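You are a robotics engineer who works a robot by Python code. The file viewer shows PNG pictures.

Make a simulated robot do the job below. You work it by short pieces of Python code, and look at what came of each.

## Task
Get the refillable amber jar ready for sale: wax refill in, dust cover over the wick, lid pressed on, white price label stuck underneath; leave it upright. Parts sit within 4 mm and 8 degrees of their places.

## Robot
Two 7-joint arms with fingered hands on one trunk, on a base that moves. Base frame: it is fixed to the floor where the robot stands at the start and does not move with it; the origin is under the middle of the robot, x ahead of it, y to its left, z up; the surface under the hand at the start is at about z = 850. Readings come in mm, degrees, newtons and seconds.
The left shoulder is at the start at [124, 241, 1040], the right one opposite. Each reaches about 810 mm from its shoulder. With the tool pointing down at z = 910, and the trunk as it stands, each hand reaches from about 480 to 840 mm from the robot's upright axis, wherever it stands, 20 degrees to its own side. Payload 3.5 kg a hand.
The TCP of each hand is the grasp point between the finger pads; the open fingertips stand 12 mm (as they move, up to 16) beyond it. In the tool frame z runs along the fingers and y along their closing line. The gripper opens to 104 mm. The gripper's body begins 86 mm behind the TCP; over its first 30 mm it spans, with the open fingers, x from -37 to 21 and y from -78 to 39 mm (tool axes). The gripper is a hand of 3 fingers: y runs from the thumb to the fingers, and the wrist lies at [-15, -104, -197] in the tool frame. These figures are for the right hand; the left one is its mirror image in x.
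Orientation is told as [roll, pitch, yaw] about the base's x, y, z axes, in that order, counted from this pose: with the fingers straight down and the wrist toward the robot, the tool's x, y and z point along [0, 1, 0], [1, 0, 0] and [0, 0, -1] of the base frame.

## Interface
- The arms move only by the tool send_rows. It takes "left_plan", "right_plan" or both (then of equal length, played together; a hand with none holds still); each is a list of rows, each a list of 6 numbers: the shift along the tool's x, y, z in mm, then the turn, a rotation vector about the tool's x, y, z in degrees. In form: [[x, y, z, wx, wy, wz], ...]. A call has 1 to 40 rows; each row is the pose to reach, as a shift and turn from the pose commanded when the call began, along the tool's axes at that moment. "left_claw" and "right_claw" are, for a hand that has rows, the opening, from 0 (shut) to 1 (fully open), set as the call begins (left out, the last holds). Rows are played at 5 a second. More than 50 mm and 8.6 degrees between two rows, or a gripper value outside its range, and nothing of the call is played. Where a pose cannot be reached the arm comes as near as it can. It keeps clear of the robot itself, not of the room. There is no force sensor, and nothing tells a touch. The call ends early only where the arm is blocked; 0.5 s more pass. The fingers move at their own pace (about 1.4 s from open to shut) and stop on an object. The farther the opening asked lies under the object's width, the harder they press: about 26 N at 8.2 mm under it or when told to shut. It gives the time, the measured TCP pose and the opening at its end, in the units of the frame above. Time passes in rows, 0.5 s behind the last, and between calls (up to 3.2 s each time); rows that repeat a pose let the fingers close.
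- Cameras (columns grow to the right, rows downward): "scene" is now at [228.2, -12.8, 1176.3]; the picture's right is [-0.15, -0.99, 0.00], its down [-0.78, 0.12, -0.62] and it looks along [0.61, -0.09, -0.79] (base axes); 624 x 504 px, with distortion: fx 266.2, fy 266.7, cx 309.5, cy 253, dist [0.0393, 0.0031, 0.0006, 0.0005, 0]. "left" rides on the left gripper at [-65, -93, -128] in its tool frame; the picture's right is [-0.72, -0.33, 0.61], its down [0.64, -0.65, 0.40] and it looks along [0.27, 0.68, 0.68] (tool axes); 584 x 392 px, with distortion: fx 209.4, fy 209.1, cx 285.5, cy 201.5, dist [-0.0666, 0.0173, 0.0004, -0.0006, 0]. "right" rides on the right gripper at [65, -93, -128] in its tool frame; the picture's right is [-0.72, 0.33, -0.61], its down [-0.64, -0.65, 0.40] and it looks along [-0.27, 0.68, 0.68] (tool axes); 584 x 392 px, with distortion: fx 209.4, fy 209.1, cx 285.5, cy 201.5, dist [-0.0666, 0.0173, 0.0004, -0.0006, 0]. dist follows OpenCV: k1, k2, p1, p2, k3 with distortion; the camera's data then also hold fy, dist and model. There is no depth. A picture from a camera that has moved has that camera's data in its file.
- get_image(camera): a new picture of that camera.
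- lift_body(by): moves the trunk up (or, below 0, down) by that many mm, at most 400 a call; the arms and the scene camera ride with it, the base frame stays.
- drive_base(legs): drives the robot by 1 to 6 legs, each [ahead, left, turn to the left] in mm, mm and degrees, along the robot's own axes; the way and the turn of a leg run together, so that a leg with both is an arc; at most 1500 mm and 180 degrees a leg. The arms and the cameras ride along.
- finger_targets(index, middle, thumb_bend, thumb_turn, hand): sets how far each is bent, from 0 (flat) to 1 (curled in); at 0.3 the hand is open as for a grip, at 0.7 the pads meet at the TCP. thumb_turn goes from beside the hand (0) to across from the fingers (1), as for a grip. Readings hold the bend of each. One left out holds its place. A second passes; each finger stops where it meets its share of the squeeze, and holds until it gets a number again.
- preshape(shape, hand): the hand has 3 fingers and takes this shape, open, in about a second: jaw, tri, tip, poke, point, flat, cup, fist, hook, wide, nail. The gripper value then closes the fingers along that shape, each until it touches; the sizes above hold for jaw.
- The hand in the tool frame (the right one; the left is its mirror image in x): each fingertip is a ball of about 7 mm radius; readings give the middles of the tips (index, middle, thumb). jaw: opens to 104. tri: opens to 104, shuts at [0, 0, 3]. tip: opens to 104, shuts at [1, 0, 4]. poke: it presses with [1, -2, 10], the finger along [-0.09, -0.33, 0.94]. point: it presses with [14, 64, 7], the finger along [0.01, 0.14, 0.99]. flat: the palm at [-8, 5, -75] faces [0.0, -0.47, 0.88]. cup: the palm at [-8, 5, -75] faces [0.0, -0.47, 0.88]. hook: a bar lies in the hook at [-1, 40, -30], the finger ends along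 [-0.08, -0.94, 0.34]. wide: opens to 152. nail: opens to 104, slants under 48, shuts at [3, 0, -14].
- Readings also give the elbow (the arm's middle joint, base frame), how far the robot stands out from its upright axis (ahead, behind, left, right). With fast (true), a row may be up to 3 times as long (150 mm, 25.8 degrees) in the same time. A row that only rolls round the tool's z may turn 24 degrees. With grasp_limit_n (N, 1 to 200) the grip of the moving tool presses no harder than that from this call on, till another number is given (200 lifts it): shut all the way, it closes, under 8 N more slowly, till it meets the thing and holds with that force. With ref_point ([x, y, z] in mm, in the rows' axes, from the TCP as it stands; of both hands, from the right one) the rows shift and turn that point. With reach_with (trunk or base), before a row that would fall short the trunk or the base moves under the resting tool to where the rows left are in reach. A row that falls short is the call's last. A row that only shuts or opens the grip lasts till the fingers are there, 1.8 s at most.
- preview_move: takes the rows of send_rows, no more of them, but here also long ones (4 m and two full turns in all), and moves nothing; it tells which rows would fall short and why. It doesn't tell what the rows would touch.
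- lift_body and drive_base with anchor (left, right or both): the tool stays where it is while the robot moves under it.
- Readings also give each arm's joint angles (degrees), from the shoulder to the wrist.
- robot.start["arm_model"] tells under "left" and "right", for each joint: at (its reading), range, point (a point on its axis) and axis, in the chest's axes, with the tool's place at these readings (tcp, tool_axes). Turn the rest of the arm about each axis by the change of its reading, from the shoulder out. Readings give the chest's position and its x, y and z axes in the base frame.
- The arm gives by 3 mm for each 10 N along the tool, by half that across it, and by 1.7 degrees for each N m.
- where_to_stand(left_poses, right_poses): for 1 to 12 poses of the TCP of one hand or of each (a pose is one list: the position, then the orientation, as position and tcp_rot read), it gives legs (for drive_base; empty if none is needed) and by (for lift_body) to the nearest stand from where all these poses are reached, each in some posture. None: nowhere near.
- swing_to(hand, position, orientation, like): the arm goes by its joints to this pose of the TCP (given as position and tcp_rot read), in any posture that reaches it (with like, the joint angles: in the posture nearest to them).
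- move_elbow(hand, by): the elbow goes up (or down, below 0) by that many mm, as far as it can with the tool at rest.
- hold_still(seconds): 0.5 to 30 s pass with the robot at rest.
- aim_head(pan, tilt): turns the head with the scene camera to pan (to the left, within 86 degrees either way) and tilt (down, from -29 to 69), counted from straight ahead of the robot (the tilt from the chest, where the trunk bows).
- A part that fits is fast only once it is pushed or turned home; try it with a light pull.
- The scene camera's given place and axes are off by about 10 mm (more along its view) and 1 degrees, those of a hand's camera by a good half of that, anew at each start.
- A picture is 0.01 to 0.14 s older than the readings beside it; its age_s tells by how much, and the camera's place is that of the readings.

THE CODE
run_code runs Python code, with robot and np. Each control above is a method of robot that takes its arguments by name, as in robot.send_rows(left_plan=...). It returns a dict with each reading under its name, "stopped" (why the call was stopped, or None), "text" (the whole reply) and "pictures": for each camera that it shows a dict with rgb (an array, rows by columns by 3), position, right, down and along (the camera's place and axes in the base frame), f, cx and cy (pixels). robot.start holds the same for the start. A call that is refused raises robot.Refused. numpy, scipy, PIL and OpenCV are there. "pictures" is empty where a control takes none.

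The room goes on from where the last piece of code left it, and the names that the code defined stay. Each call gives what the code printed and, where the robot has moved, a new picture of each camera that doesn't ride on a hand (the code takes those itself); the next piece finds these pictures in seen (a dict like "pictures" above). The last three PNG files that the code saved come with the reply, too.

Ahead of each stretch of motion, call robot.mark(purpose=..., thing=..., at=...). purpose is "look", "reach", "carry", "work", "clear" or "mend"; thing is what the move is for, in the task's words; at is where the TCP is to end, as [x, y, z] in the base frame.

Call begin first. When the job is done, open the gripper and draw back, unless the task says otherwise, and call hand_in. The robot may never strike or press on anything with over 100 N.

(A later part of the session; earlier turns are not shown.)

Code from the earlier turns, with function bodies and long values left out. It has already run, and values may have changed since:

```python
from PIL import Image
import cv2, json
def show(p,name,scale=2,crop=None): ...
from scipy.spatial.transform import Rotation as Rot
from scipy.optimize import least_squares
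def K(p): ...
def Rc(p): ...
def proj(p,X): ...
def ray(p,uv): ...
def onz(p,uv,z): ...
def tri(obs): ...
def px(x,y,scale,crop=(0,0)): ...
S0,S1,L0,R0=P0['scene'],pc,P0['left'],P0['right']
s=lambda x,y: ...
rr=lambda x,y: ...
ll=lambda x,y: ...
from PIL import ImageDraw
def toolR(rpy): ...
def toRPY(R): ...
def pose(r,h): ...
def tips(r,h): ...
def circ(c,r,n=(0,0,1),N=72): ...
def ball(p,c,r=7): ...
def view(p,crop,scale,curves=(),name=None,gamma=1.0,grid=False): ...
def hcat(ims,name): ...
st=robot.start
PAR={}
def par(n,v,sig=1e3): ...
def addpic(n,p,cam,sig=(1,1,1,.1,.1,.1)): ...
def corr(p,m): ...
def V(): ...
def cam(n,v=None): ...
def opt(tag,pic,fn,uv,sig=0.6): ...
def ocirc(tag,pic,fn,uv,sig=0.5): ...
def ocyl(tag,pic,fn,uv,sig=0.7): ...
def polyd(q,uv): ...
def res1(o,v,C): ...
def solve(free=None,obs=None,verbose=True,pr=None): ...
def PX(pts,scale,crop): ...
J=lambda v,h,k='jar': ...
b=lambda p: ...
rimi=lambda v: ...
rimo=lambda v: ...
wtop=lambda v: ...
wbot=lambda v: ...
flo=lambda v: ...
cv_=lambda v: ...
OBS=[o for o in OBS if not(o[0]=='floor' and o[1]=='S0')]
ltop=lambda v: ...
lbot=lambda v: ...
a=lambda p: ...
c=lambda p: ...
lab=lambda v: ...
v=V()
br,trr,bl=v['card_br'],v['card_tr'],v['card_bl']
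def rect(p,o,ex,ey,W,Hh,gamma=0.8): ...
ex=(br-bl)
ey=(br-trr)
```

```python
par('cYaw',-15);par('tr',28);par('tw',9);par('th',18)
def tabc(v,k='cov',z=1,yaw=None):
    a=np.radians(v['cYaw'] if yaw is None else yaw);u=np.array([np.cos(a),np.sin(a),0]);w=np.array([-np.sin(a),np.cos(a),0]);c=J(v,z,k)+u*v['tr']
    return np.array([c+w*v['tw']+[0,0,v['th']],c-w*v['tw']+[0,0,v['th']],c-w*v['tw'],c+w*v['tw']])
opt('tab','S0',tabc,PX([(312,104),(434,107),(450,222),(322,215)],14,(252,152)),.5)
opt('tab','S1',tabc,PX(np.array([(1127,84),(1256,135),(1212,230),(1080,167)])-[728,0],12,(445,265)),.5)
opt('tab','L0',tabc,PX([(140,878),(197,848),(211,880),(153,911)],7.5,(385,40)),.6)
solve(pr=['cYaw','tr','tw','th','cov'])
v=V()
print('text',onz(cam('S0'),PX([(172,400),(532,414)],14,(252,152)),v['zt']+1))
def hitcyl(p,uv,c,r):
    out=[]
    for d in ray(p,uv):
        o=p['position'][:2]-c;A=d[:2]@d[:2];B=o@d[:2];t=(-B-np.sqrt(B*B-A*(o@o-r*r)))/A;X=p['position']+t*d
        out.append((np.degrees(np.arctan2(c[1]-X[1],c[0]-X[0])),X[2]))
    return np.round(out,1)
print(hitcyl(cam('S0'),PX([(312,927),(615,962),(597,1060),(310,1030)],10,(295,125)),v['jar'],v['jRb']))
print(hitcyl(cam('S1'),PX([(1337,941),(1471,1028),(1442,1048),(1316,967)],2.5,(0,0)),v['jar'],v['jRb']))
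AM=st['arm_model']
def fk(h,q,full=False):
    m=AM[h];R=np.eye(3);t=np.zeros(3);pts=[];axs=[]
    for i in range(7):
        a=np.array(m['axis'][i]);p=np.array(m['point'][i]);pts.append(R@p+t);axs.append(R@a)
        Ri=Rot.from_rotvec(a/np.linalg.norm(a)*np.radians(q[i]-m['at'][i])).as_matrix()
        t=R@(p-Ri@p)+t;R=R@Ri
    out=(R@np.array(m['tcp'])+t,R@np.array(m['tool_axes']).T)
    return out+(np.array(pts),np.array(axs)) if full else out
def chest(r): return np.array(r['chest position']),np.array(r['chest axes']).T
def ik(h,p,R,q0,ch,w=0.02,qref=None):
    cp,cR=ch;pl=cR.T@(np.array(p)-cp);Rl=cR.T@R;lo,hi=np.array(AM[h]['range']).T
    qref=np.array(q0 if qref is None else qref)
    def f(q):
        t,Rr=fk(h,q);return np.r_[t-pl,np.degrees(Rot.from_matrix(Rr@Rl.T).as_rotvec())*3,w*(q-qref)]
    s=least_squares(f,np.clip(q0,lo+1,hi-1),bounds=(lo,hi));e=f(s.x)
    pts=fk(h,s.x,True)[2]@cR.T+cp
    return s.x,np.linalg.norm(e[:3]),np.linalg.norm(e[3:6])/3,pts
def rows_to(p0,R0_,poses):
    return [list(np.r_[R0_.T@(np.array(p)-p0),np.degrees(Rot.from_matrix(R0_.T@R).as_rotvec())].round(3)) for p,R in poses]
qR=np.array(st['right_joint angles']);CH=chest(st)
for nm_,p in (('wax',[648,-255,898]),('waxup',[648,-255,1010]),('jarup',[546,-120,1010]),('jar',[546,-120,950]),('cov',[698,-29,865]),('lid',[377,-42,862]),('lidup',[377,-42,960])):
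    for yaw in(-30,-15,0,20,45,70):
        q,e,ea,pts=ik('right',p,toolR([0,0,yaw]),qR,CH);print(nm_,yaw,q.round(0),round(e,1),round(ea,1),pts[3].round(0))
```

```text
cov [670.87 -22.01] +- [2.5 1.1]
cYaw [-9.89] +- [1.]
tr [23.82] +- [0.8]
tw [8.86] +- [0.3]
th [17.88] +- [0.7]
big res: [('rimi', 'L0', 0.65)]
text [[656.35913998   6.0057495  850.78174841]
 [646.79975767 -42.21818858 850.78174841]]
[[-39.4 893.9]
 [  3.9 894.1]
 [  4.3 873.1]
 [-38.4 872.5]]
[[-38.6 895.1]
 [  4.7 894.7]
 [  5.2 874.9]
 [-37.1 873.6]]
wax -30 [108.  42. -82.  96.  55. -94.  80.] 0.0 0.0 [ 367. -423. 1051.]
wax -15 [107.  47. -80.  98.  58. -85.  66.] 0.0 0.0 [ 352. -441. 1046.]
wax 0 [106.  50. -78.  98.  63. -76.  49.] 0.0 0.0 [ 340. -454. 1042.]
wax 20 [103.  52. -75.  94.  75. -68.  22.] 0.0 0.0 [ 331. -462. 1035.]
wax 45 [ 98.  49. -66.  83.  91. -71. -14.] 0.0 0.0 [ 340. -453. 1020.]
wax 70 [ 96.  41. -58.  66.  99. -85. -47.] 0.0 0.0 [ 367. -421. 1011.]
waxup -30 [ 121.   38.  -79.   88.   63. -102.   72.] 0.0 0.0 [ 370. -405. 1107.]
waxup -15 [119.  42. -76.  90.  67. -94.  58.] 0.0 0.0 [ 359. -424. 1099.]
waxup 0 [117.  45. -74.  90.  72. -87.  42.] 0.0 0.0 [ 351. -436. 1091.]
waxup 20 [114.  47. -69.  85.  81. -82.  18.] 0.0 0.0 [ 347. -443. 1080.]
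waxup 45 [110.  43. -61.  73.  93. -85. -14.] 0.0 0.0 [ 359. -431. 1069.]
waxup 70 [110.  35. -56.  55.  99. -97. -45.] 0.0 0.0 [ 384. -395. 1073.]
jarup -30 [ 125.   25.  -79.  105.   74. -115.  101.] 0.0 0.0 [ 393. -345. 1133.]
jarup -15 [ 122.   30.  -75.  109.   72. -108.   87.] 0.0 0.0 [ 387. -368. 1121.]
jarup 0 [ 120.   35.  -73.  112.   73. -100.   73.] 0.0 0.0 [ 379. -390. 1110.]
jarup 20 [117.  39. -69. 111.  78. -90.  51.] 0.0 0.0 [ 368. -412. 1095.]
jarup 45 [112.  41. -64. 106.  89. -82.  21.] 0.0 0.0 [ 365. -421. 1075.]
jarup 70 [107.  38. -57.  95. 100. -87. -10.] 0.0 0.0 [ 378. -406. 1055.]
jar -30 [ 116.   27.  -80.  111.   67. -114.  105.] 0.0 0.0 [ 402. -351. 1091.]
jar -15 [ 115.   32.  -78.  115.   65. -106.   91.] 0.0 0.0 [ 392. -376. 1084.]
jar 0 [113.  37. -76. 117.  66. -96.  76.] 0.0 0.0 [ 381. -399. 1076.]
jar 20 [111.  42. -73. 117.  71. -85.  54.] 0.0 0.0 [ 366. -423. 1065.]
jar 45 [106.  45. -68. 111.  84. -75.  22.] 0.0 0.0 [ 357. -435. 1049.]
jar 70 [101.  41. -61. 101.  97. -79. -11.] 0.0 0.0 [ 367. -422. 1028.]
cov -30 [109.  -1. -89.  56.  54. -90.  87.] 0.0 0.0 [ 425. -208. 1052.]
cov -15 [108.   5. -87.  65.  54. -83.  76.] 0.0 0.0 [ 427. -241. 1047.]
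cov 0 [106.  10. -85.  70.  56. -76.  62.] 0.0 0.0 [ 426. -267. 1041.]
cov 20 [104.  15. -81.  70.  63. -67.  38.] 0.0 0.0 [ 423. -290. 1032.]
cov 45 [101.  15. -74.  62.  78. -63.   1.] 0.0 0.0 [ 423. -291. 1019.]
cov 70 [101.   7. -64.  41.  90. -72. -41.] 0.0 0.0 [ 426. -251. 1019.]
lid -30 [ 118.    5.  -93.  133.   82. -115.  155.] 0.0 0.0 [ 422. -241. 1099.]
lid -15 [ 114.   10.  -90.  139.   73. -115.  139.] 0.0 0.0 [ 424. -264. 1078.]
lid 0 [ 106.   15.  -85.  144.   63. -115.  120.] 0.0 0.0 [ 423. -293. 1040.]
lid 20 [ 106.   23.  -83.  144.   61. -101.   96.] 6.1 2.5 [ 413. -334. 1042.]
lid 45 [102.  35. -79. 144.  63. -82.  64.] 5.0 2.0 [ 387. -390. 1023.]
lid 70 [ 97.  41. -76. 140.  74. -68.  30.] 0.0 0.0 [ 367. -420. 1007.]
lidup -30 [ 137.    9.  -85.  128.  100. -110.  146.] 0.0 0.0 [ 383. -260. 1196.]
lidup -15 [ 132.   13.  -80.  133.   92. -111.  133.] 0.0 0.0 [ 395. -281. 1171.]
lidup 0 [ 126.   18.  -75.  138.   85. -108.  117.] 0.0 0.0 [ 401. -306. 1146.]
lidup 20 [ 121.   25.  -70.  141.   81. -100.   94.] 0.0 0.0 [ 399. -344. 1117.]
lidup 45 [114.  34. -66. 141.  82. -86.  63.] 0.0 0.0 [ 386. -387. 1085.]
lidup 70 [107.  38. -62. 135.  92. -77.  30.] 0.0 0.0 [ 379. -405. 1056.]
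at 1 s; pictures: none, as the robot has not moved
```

```python
from scipy.spatial.transform import Slerp, RotationSpline
from scipy.interpolate import CubicSpline, PchipInterpolator
CMD={h:pose(st,h) for h in('left','right')}
LAST=st
def plan(h,wps,vmax=42,wmax=7.5,n=None,start=None,ease=True):
    p0,R0_=start or CMD[h]
    Ps=np.array([p0]+[w[0] for w in wps],float);Rs=Rot.from_matrix([R0_]+[w[1] for w in wps])
    seg=np.array([max(np.linalg.norm(Ps[i+1]-Ps[i])/vmax,np.degrees((Rs[i].inv()*Rs[i+1]).magnitude())/wmax,1e-3) for i in range(len(wps))])
    s_=np.r_[0,np.cumsum(seg)];fp=PchipInterpolator(s_,Ps);fr=Slerp(s_,Rs)
    N=n or max(1,int(np.ceil(s_[-1]+(1.5 if ease and s_[-1]>1 else 0))))
    while True:
        w=np.ones(N)
        if ease and N>=4: w[0]=.45;w[-1]=.3;w[-2]=.7;w[1]=min(w[1],.85)
        elif ease and N==3: w[-1]=.5
        t=np.clip(np.cumsum(w)/w.sum()*s_[-1],0,s_[-1])
        out=[(fp(x),fr(x).as_matrix()) for x in t];pr=[(p0,R0_)]+out
        ok=all(np.linalg.norm(pr[i+1][0]-pr[i][0])<49 and np.degrees(Rot.from_matrix(pr[i][1].T@pr[i+1][1]).magnitude())<8.4 for i in range(N))
        if ok: return out
        N+=1
def rep(r,h):
    p,R=pose(r,h);cp,cR=CMD[h]
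    print(h,'pos',p,'rpy',r[h+'_tcp_rot'],'err',(p-cp).round(1),np.degrees(Rot.from_matrix(R@cR.T).as_rotvec()).round(1),'w',r[h+'_grip_width'],'tips',r[h+'_fingertips'],'bend',r[h+'_bend'],'q',r[h+'_joint angles'],'elbow',r[h+'_elbow'])
def send(h,poses,claw=None,**kw):
    global LAST
    a={h+'_plan':rows_to(*CMD[h],poses)}
    if claw is not None: a[h+'_claw']=claw
    r=robot.send_rows(**a,**kw);LAST=r;CMD[h]=(np.array(poses[-1][0],float),poses[-1][1])
    print('t',r['time_s'],'stopped',r['stopped'],'chest',r['chest position'],r['robot x, y, heading']);rep(r,h)
    if r['stopped']: print(r['text'])
    return r
def prev(h,poses):
    r=robot.preview_move(**{h+'_plan':rows_to(*CMD[h],poses)});print(r['text'][:600]);return r
RD={}
def snap(n,c):
    r=robot.get_image(camera=c);p=r['pictures'][c];addpic(n,p,c);RD[n]=LAST
    return p
pl=plan('right',[([625,-256,1080],toolR([0,0,0])),([647,-255,965],toolR([0,0,0]))])
print(len(pl));prev('right',pl)
robot.mark(purpose="reach",thing="wax refill",at=[647,-255,896])
robot.aim_head(pan=-14,tilt=42)
r=send('right',pl)
p=snap('R1','right');snap('S2','scene');snap('L1','left')
t,R=pose(r,'right');print((p['position']-t)@R)
v=V()
view(cam('R1'),(0,0,584,392),2.5,[circ(*wtop(v)),circ(*rimi(v)),circ(*rimo(v)),circ(*cv_(v)),circ(*lab(v))],'a.png')
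```

```text
9
every row is in reach
right fingertips at the last pose, as now bent (base frame): [[705.0, -249.0, 962.0], [706.0, -266.0, 961.0], [588.0, -255.0, 963.0]]
t 5.3 stopped None chest [105.2, 0.6, 1043.6] [3.5, -2.0, -0.1]
right pos [ 646.2 -256.1  964.4] rpy [-0.1, -0.2, 0.0] err [-0.8 -1.1 -0.6] [-0.1 -0.2 -0. ] w 103.8 tips [[4.9, 59.1, 3.3], [-10.9, 58.7, 3.9], [-0.6, -58.8, 2.1]] bend [0.3, 0.3, 0.3, 0.97] q [117.4, 48.6, -80.9, 94.3, 71.6, -80.3, 45.9] elbow [341.2, -450.0, 1079.1]
[  64.17332521  -91.14740258 -129.93115613]
at 5 s; pictures: scene, a.png
```

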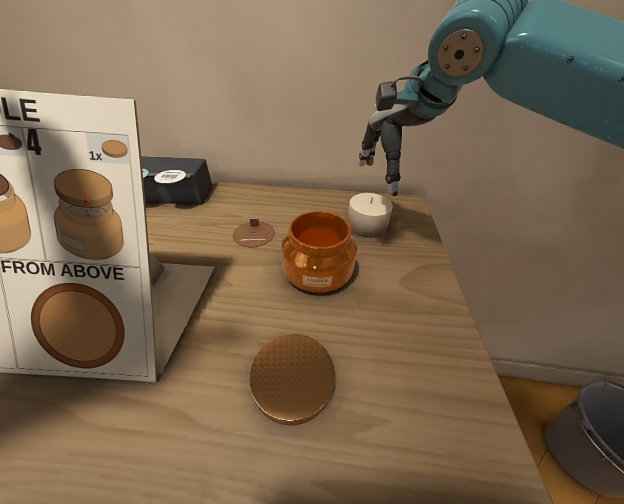

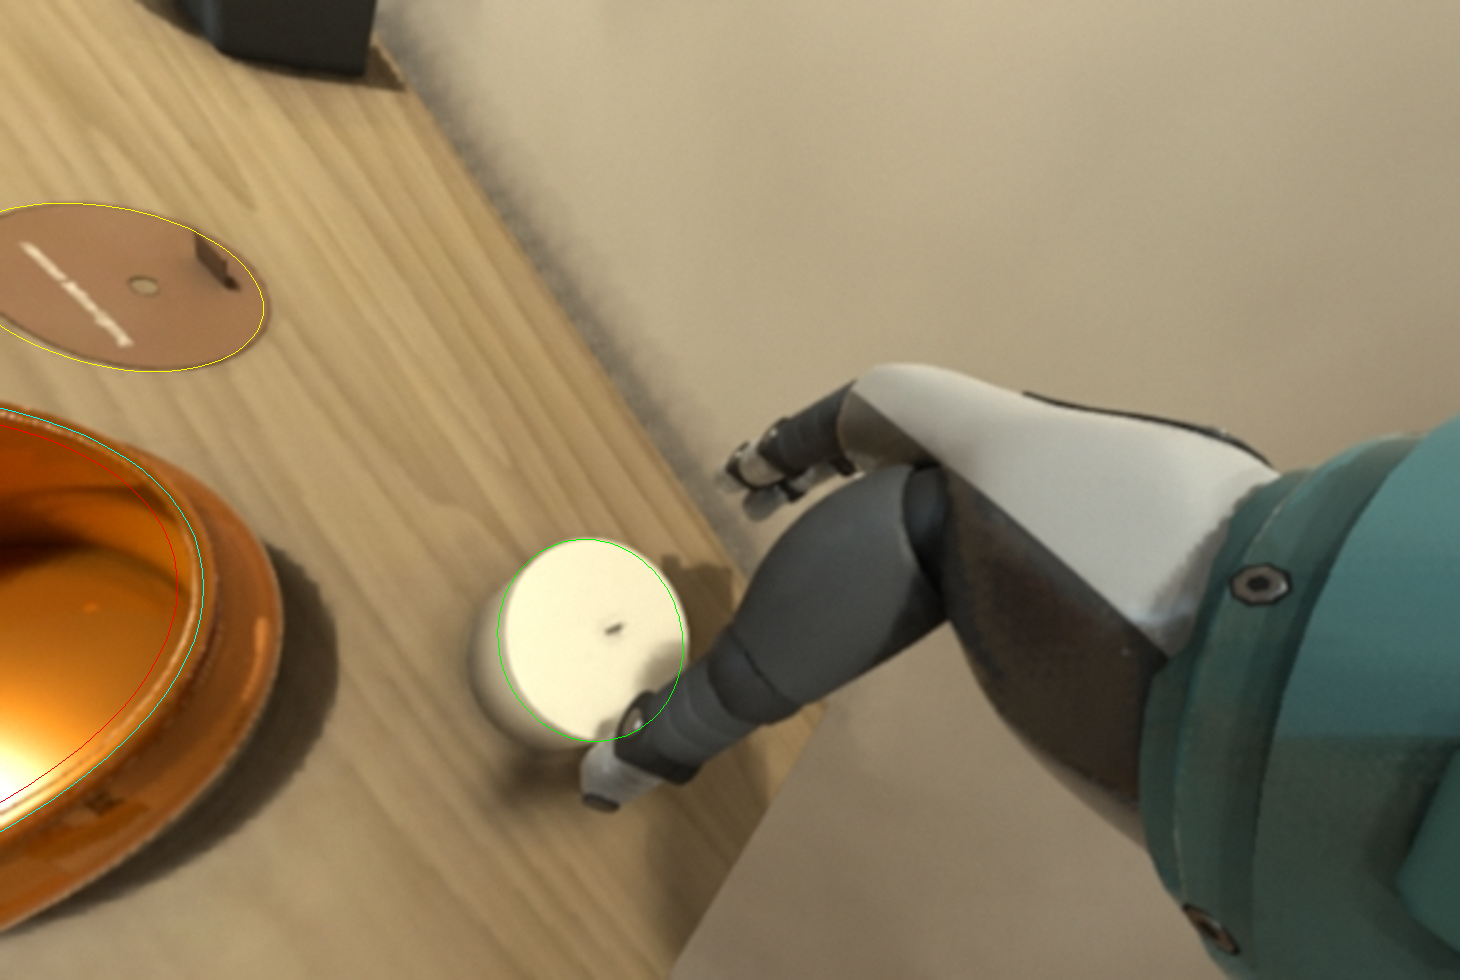

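```python
from scipy.ndimage import map_coordinates, gaussian_filter
def edges(n,curve,rng=3.5,thr=4,sel=None,sign=0,chan=None):
    p=cam(n);uv=proj(p,curve);t=np.gradient(uv,axis=0);t/=np.linalg.norm(t,axis=1)[:,None];nr=np.c_[t[:,1],-t[:,0]]
    if ((uv-uv.mean(0))*nr).sum()<0: nr=-nr
    img=gaussian_filter(p['rgb'].astype(float),(0.6,0.6,0));Hh,W=img.shape[:2]
    if chan is not None: img=(img@np.array(chan,float))[...,None]
    ss=np.arange(-rng,rng+.01,.1);out=[]
    for i in range(len(uv)-1):
        if not(4<uv[i,0]<W-5 and 4<uv[i,1]<Hh-5): continue
        if sel is not None and not sel(uv[i]): continue
        pr=np.mean([[map_coordinates(img[...,c],[(uv[i,1]+k*t[i,1])+ss*nr[i,1],(uv[i,0]+k*t[i,0])+ss*nr[i,0]],order=3,prefilter=False) for c in range(img.shape[2])] for k in(-1,0,1)],axis=0)
        g=np.gradient(pr,.1,axis=1)
        m=np.linalg.norm(g,axis=0) if sign==0 else sign*g.mean(0)
        j=m.argmax()
        if 1<j<len(ss)-2 and m[j]>thr: out.append(uv[i]+ss[j]*nr[i])
    return np.array(out)
def dots(im,crop,scale,uvs,col='red'):
    d=ImageDraw.Draw(im)
    for q in uvs:
        x,y=(q-crop[:2]+.5)*scale-.5;d.ellipse([x-2,y-2,x+2,y+2],fill=col)
    return im
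def rmobs(tag=None,pic=None):
    global OBS; OBS=[o for o in OBS if not((tag is None or o[0]==tag) and (pic is None or o[1]==pic))]
v=V()
E={}
E['wtop','R1']=edges('R1',circ(*wtop(v),N=40),4,5,lambda q:not(q[0]>235 and q[1]>250),-1)
E['cov','R1']=edges('R1',circ(*cv_(v),N=40),4,3,None,1,[0,1,0])
E['rimi','R1']=edges('R1',circ(*rimi(v),N=60),5,3)
im=view(cam('R1'),(0,70,290,380),4.5)
for k,e in E.items(): dots(im,(0,70),4.5,e,'blue')
im.save('a.png')
tr1=tips(LAST,'right')
view(cam('S2'),(225,130,415,300),7,[circ(*wtop(v)),circ(*rimi(v)),circ(*rimo(v)),circ(*cv_(v))]+[ball(cam('S2'),t) for t in tr1],'b.png')
view(cam('L1'),(384,0,584,200),6,[circ(*wtop(v)),circ(*rimi(v)),circ(*rimo(v)),circ(*cv_(v))]+[ball(cam('L1'),t) for t in tr1],'c.png')
```

```text
at 5 s; pictures: a.png, b.png, c.png
```

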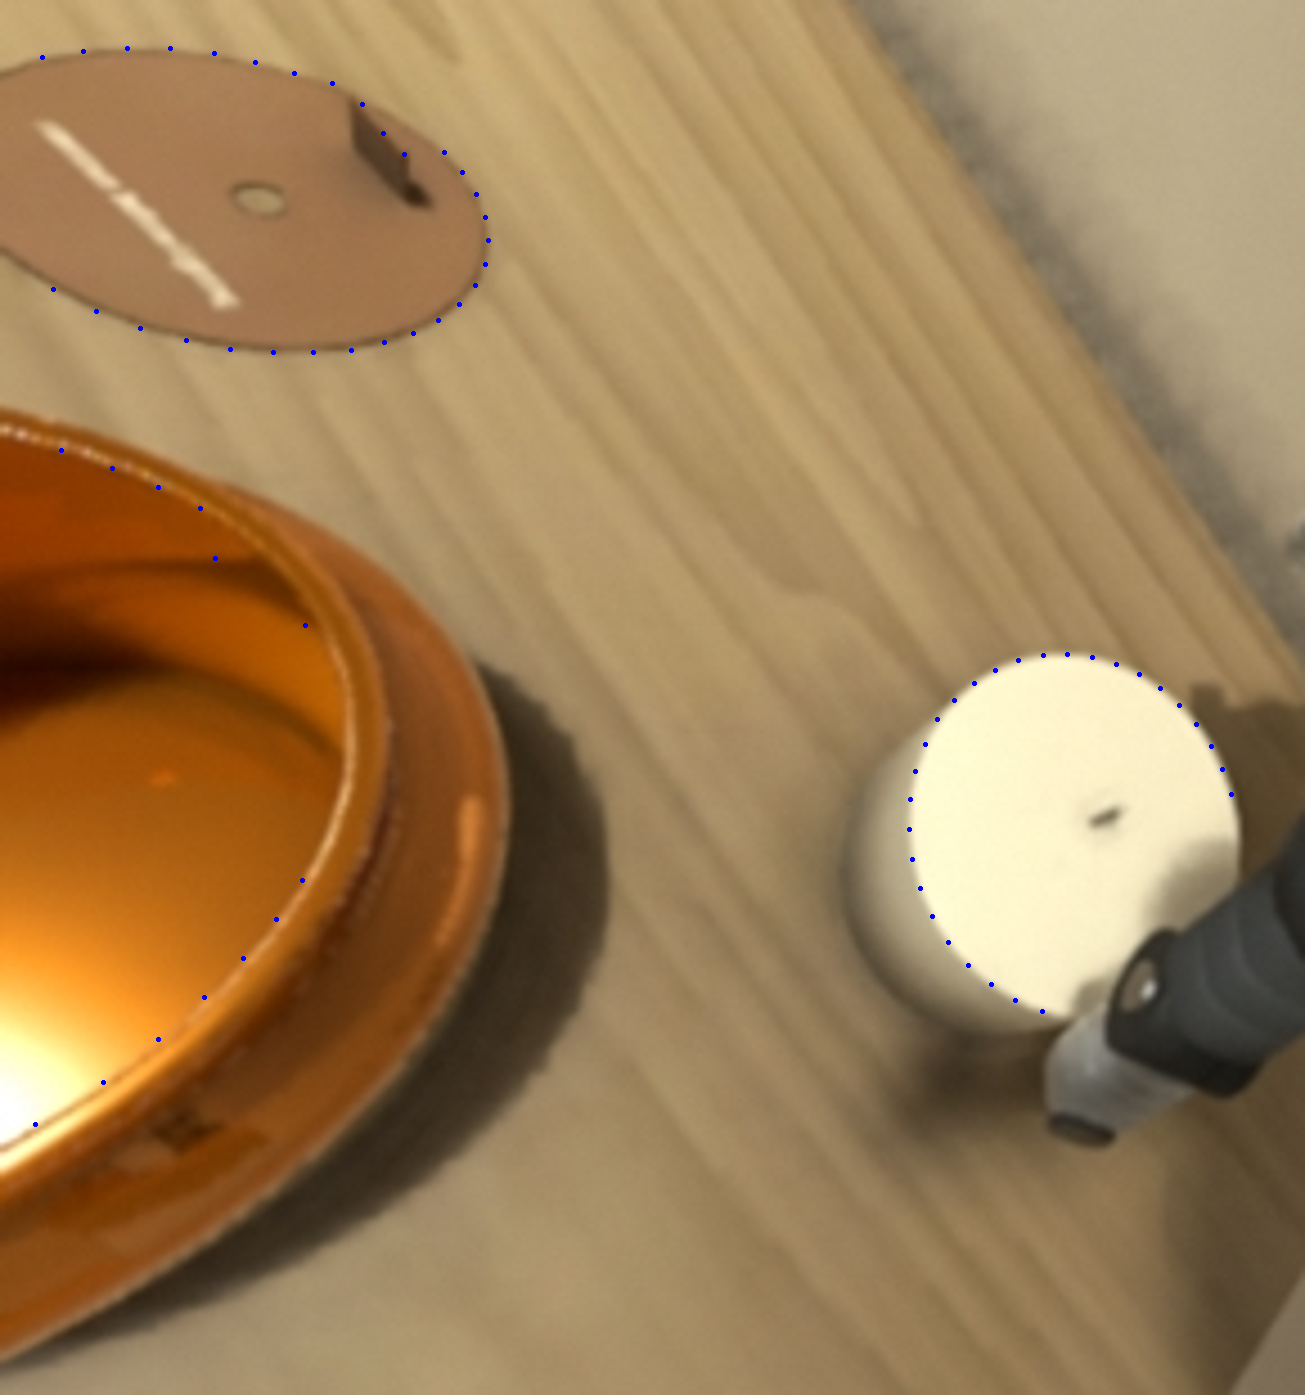

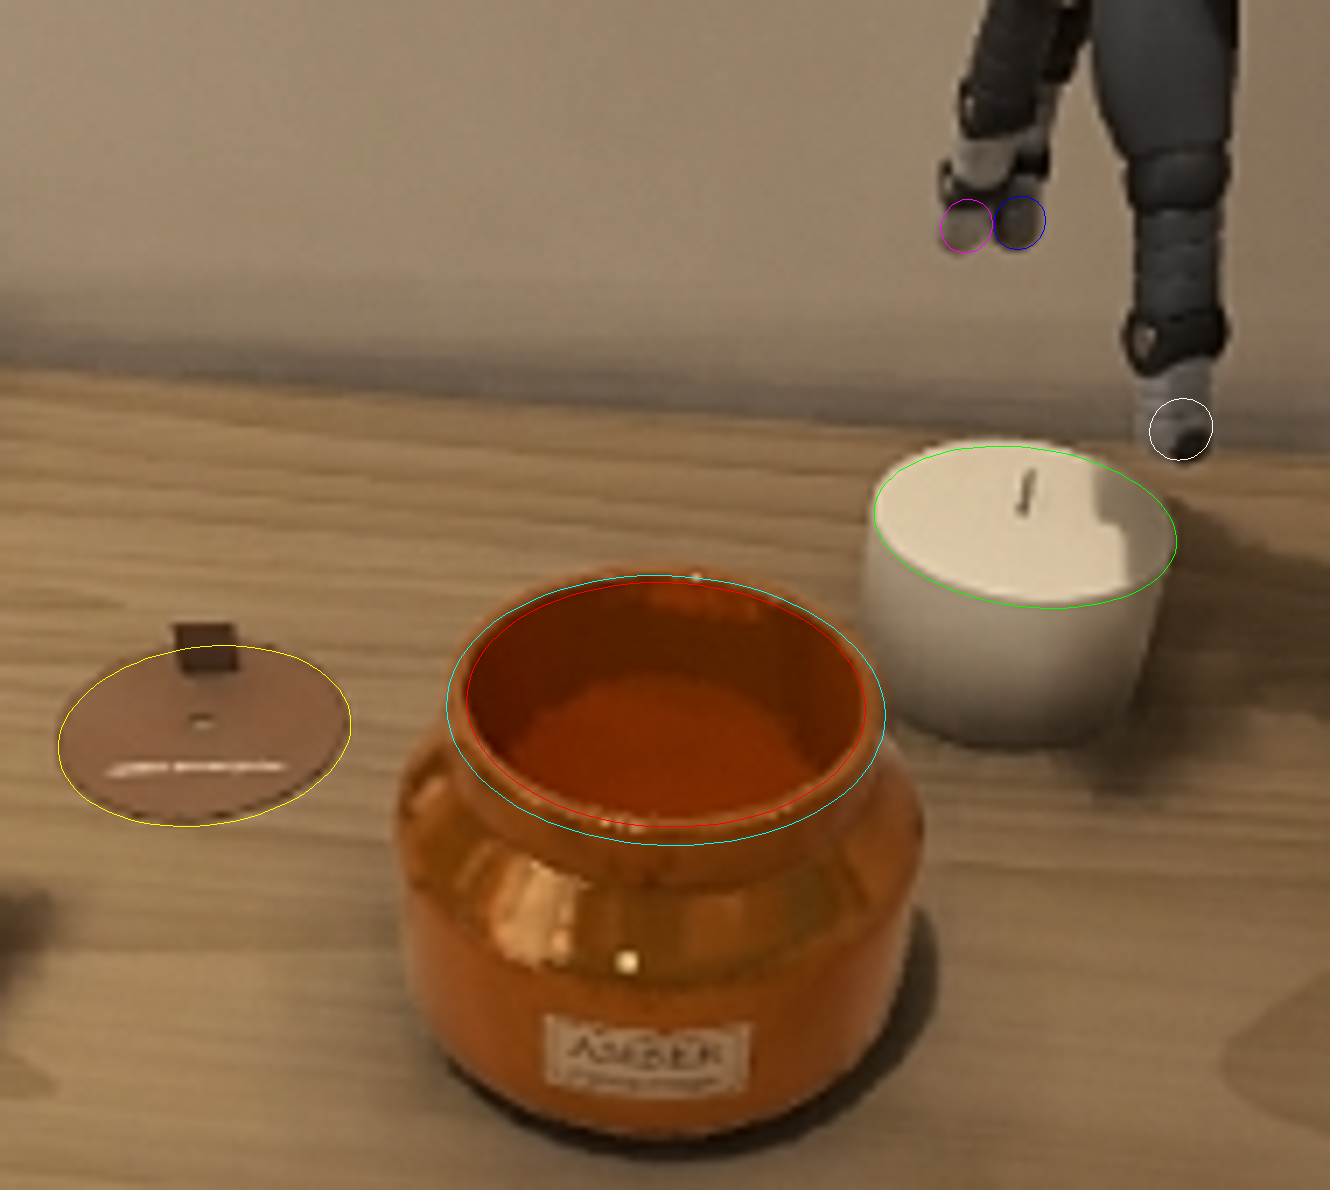

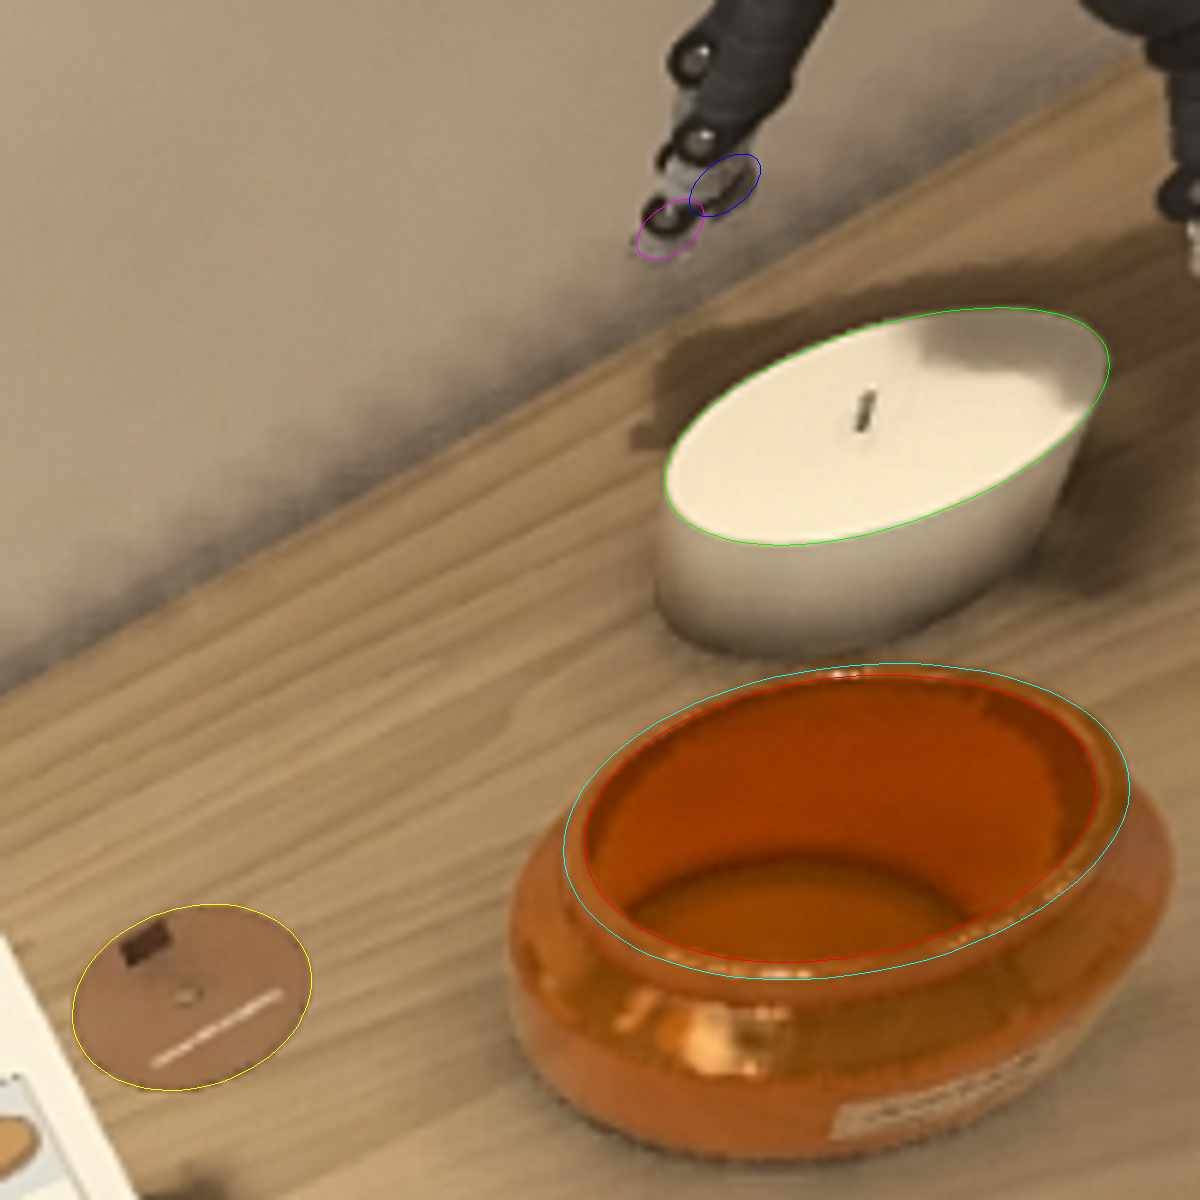

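```python
ocirc('wtop','R1',wtop,E['wtop','R1'][::2],.4)
e=E['cov','R1'];e=e[~((e[:,0]>78)&(e[:,0]<95)&(e[:,1]<110))];ocirc('cov','R1',cv_,e[::2],.5)
a=lambda p:PX(p,4.5,(0,70))
opt('hole','R1',lambda v:J(v,.7,'cov'),a([(257,199)]))
opt('wickb','R1',lambda v:J(v,v['wH'],'wax'),a([(1090,824)]));opt('wickt','R1',lambda v:J(v,v['wH']+v['wk'],'wax'),a([(1121,811)]))
ocirc('wbot','R1',wbot,a([(843,870),(865,950),(920,1010),(1000,1035)]),.8)
ocirc('rimo','R1',rimo,a([(10,409),(120,440),(215,483)]),1)
ocirc('rimi','R1',rimi,a([(62,451),(158,488),(200,509),(340,720),(302,880),(243,958),(158,1039),(35,1124)]),1.5)
ocyl('body','R1',lambda v:(J(v,30),v['jRb']),a([(10,1357)]),50)
b=lambda p:PX(p,7,(225,130))
ocirc('wtop','S2',wtop,edges('S2',circ(*wtop(v),N=20),2.5,5,lambda q:q[0]<380,-1),.5)
ocirc('cov','S2',cv_,b([(57,742),(100,670),(300,658),(351,718),(300,795),(190,823),(90,795)]),.6)
ocirc('rimi','S2',rimi,edges('S2',circ(*rimi(v),N=20),2,4,None,1),.6)
ocyl('body','S2',lambda v:(J(v,30),v['jRb']),b([(393,840),(405,950),(922,850),(905,955)]))
opt('wickb','S2',lambda v:J(v,v['wH'],'wax'),b([(1021,516)]));opt('wickt','S2',lambda v:J(v,v['wH']+v['wk'],'wax'),b([(1031,470)]))
opt('tips','S2',lambda v:tr1,b([(964,227),(1018,224),(1175,428)]),.8)
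ocirc('wtop','L1',wtop,edges('L1',circ(*wtop(v),N=20),2.5,5,None,-1),.5)
opt('tips','L1',lambda v:tr1[:2],PX([(664,230),(722,185)],6,(384,0)),1)
ocirc('cov','L1',cv_,edges('L1',circ(*cv_(v),N=16),2,3,None,1,[0,1,0]),.6)
ocirc('rimi','L1',rimi,edges('L1',circ(*rimi(v),N=20),2,4,None,1),.6)
solve(pr=['zt','jar','jH','jRo','jRi','jRb','wax','wH','wR','wk','cR','cov','lid','white','m_scene','m_left','m_right','e_R1','e_R0','e_S2','e_L1'])
```

```text
m_scene [ 2.86  3.    3.76 -0.61  0.36 -0.47] +- [1.2 1.3 1.1 0.1 0.1 0.1]
m_left [-0.47 -6.11 -3.39 -0.2  -0.38  0.36] +- [1.2 1.2 1.4 0.2 0.2 0.1]
m_right [ 3.27  2.39 -4.78 -0.49 -0.04  0.01] +- [1.1 1.1 1.3 0.2 0.2 0.2]
e_R0 [ 0.96 -0.03  0.14 -0.01  0.04  0.05] +- [0.9 0.8 0.9 0.1 0.1 0.1]
zt [851.02] +- [1.3]
jar [ 545.66 -120.36] +- [1.  0.7]
jH [89.17] +- [0.6]
jRo [47.13] +- [0.3]
jRi [42.85] +- [0.2]
jRb [59.85] +- [0.4]
wax [ 647.21 -254.25] +- [1.3 1. ]
wH [50.78] +- [0.5]
wR [41.56] +- [0.2]
wk [14.86] +- [0.6]
cov [670.17 -22.34] +- [1.5 0.7]
cR [41.34] +- [0.2]
lid [377.03 -42.91] +- [0.9 0.8]
white [798.61 123.09 925.36] +- [2.4 0.9 1.6]
e_R1 [-0.71  0.18 -0.4  -0.01 -0.05 -0.05] +- [0.9 0.8 0.9 0.1 0.1 0.1]
e_S2 [ 0.16  0.74 -0.11 -0.01  0.02  0.01] +- [0.8 0.8 0.9 0.1 0.1 0.1]
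e_L1 [ 0.26 -0.24  0.23  0.01 -0.    0.03] +- [0.9 0.8 0.8 0.1 0.1 0.1]
big res: [('rimi', 'L0', 0.68)]
at 5 s; pictures: none, as the robot has not moved
```

```python
Rd=toolR([0,0,0])
r=send('right',plan('right',[([648,-251.5,901],Rd)],vmax=22))
r=send('right',[CMD['right']]*2,claw=0.68)
snap('R2','right');snap('S3','scene')
v=V();t2=tips(LAST,'right');print(t2.round(1))
view(cam('R2'),(120,140,400,360),5,[circ(*wtop(v)),circ(*wbot(v))]+[ball(cam('R2'),t) for t in t2],'a.png')
view(cam('S3'),(320,150,420,260),9,[circ(*wtop(v)),circ(*wbot(v))]+[ball(cam('S3'),t) for t in t2],'b.png')
```

```text
t 6.8 stopped None chest [103.3, 1.1, 1045.3] [3.6, -2.0, -0.1]
right pos [ 648.6 -250.3  909.2] rpy [0.2, 0.8, 0.0] err [0.6 1.2 8.2] [ 0.2  0.8 -0. ] w 103.8 tips [[4.9, 59.1, 3.3], [-10.9, 58.7, 3.9], [-1.4, -63.3, 0.9]] bend [0.3, 0.3, 0.28, 0.98] q [110.9, 49.2, -83.2, 96.4, 67.0, -74.8, 49.1] elbow [341.6, -447.5, 1058.7]
t 8.9 stopped None chest [102.8, 1.1, 1045.3] [3.5, -2.0, -0.1]
right pos [ 649.6 -250.9  913.5] rpy [0.5, 0.8, 0.1] err [ 1.6  0.6 12.5] [0.5 0.8 0.1] w 69.0 tips [[5.1, 42.0, 4.0], [-10.6, 41.7, 4.0], [-1.3, -42.9, 2.6]] bend [0.43, 0.43, 0.44, 1.0] q [111.3, 49.0, -82.9, 95.8, 67.7, -75.1, 48.5] elbow [342.6, -453.0, 1062.2]
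[[ 691.5 -245.7  909. ]
 [ 691.3 -261.4  908.8]
 [ 606.7 -252.3  911.5]]
at 9 s; pictures: scene, a.png, b.png
```

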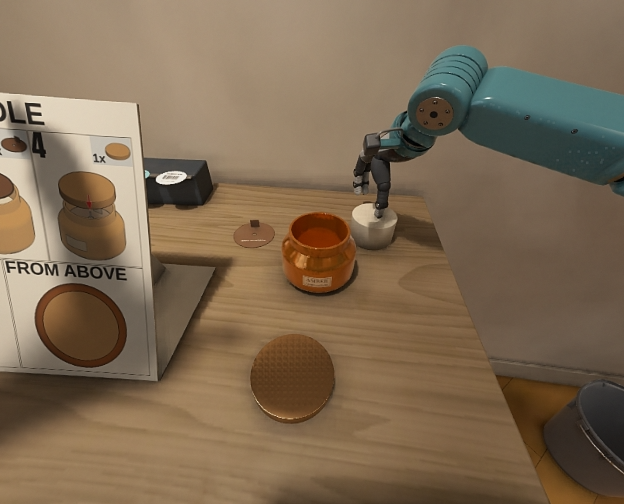

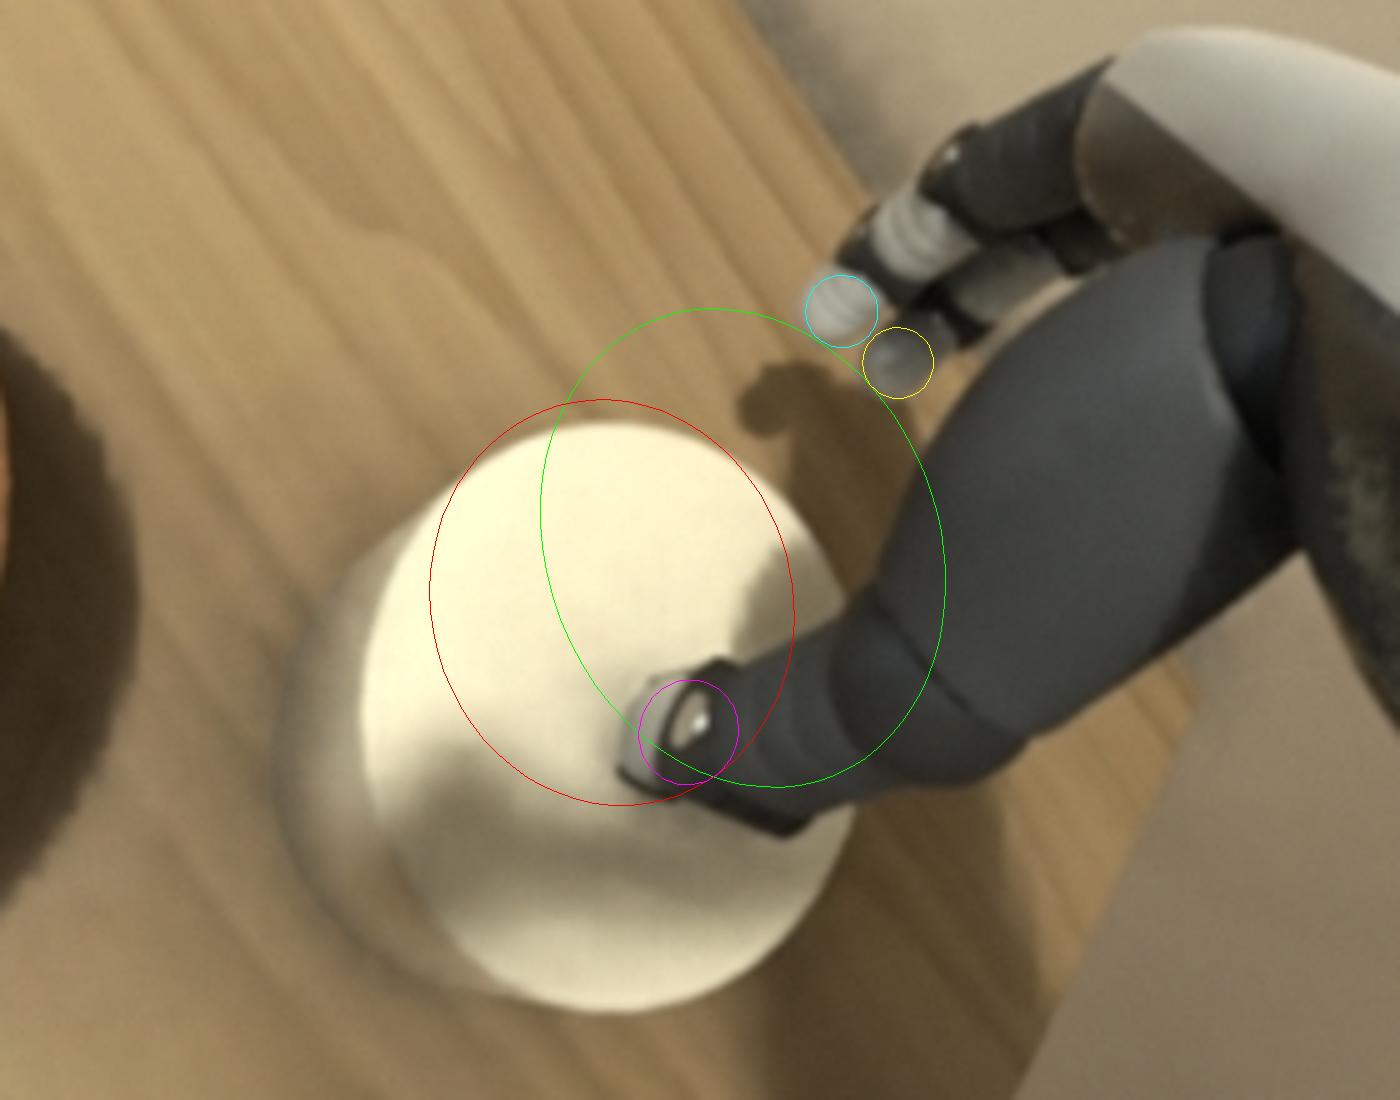

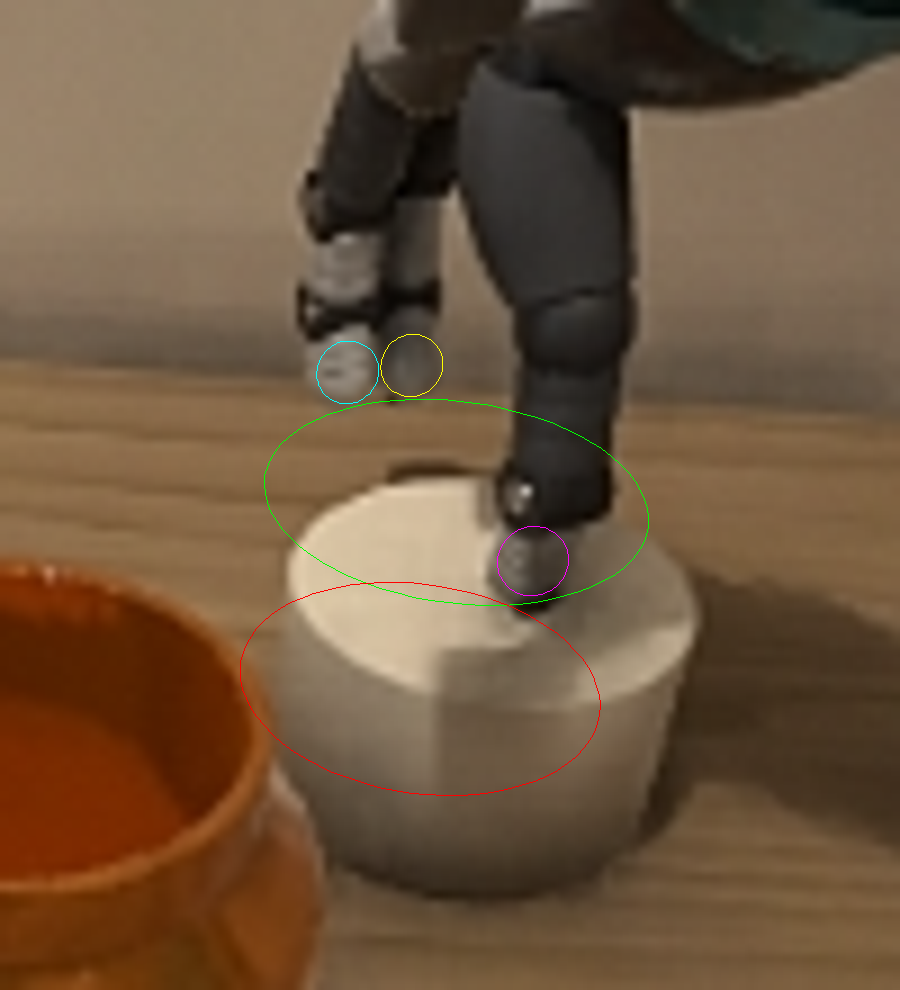

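```python
print(np.array(rows_to(np.array([647,-255,965.]),Rd,plan('right',[([648,-251.5,901],Rd)],vmax=22,start=(np.array([647,-255,965.]),Rd)))))
snap('L2','left')
par('wax2',[603,-256])
wtop2=lambda v:(J(v,v['wH'],'wax2'),v['wR']); wbot2=lambda v:(J(v,0,'wax2'),v['wR'])
ocirc('wtop2','R2',wtop2,PX([(361,710),(400,560),(490,460),(610,422),(740,462),(820,560),(820,885),(740,972),(615,1012),(500,980)],5,(120,140)))
ocirc('wbot2','R2',wbot2,PX([(275,760),(310,880),(390,965)],5,(120,140)),1)
ocirc('wtop2','S3',wtop2,PX([(287,572),(340,505),(450,476),(670,565),(697,620),(640,690),(540,710),(400,680),(320,630)],9,(320,150)))
ocirc('wbot2','S3',wbot2,PX([(340,866),(480,897),(620,858)],9,(320,150)),.8)
solve(free=['wax2','e_R2','e_S3'])
v=V()
view(cam('L2'),(384,0,584,200),6,[circ(*wtop2(v)),circ(*rimi(v)),circ(*rimo(v)),circ(*cv_(v))],'a.png')
view(cam('S3'),(130,130,430,430),4,[circ(*wtop2(v)),circ(*rimi(v)),circ(*rimo(v)),circ(*cv_(v)),circ(*ltop(v)),circ(*lab(v))],'b.png')
```

```text
[[ 0.477  0.136  8.727  0.     0.     0.   ]
 [ 1.379  0.394 25.212  0.     0.     0.   ]
 [ 2.439  0.697 44.606  0.     0.     0.   ]
 [ 3.182  0.909 58.182  0.     0.     0.   ]
 [ 3.5    1.    64.     0.     0.     0.   ]]
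e_R2 [-0.29  0.08  0.37 -0.   -0.   -0.  ] +- [0.8 0.8 0.8 0.1 0.1 0.1]
e_S3 [ 0.09  0.17  0.04 -0.02  0.01 -0.  ] +- [0.8 0.8 1.  0.1 0.1 0.1]
wax2 [ 612.26 -247.5 ] +- [0.9 0.9]
big res: [('rimi', 'L0', 0.68)]
at 9 s; pictures: a.png, b.png
```

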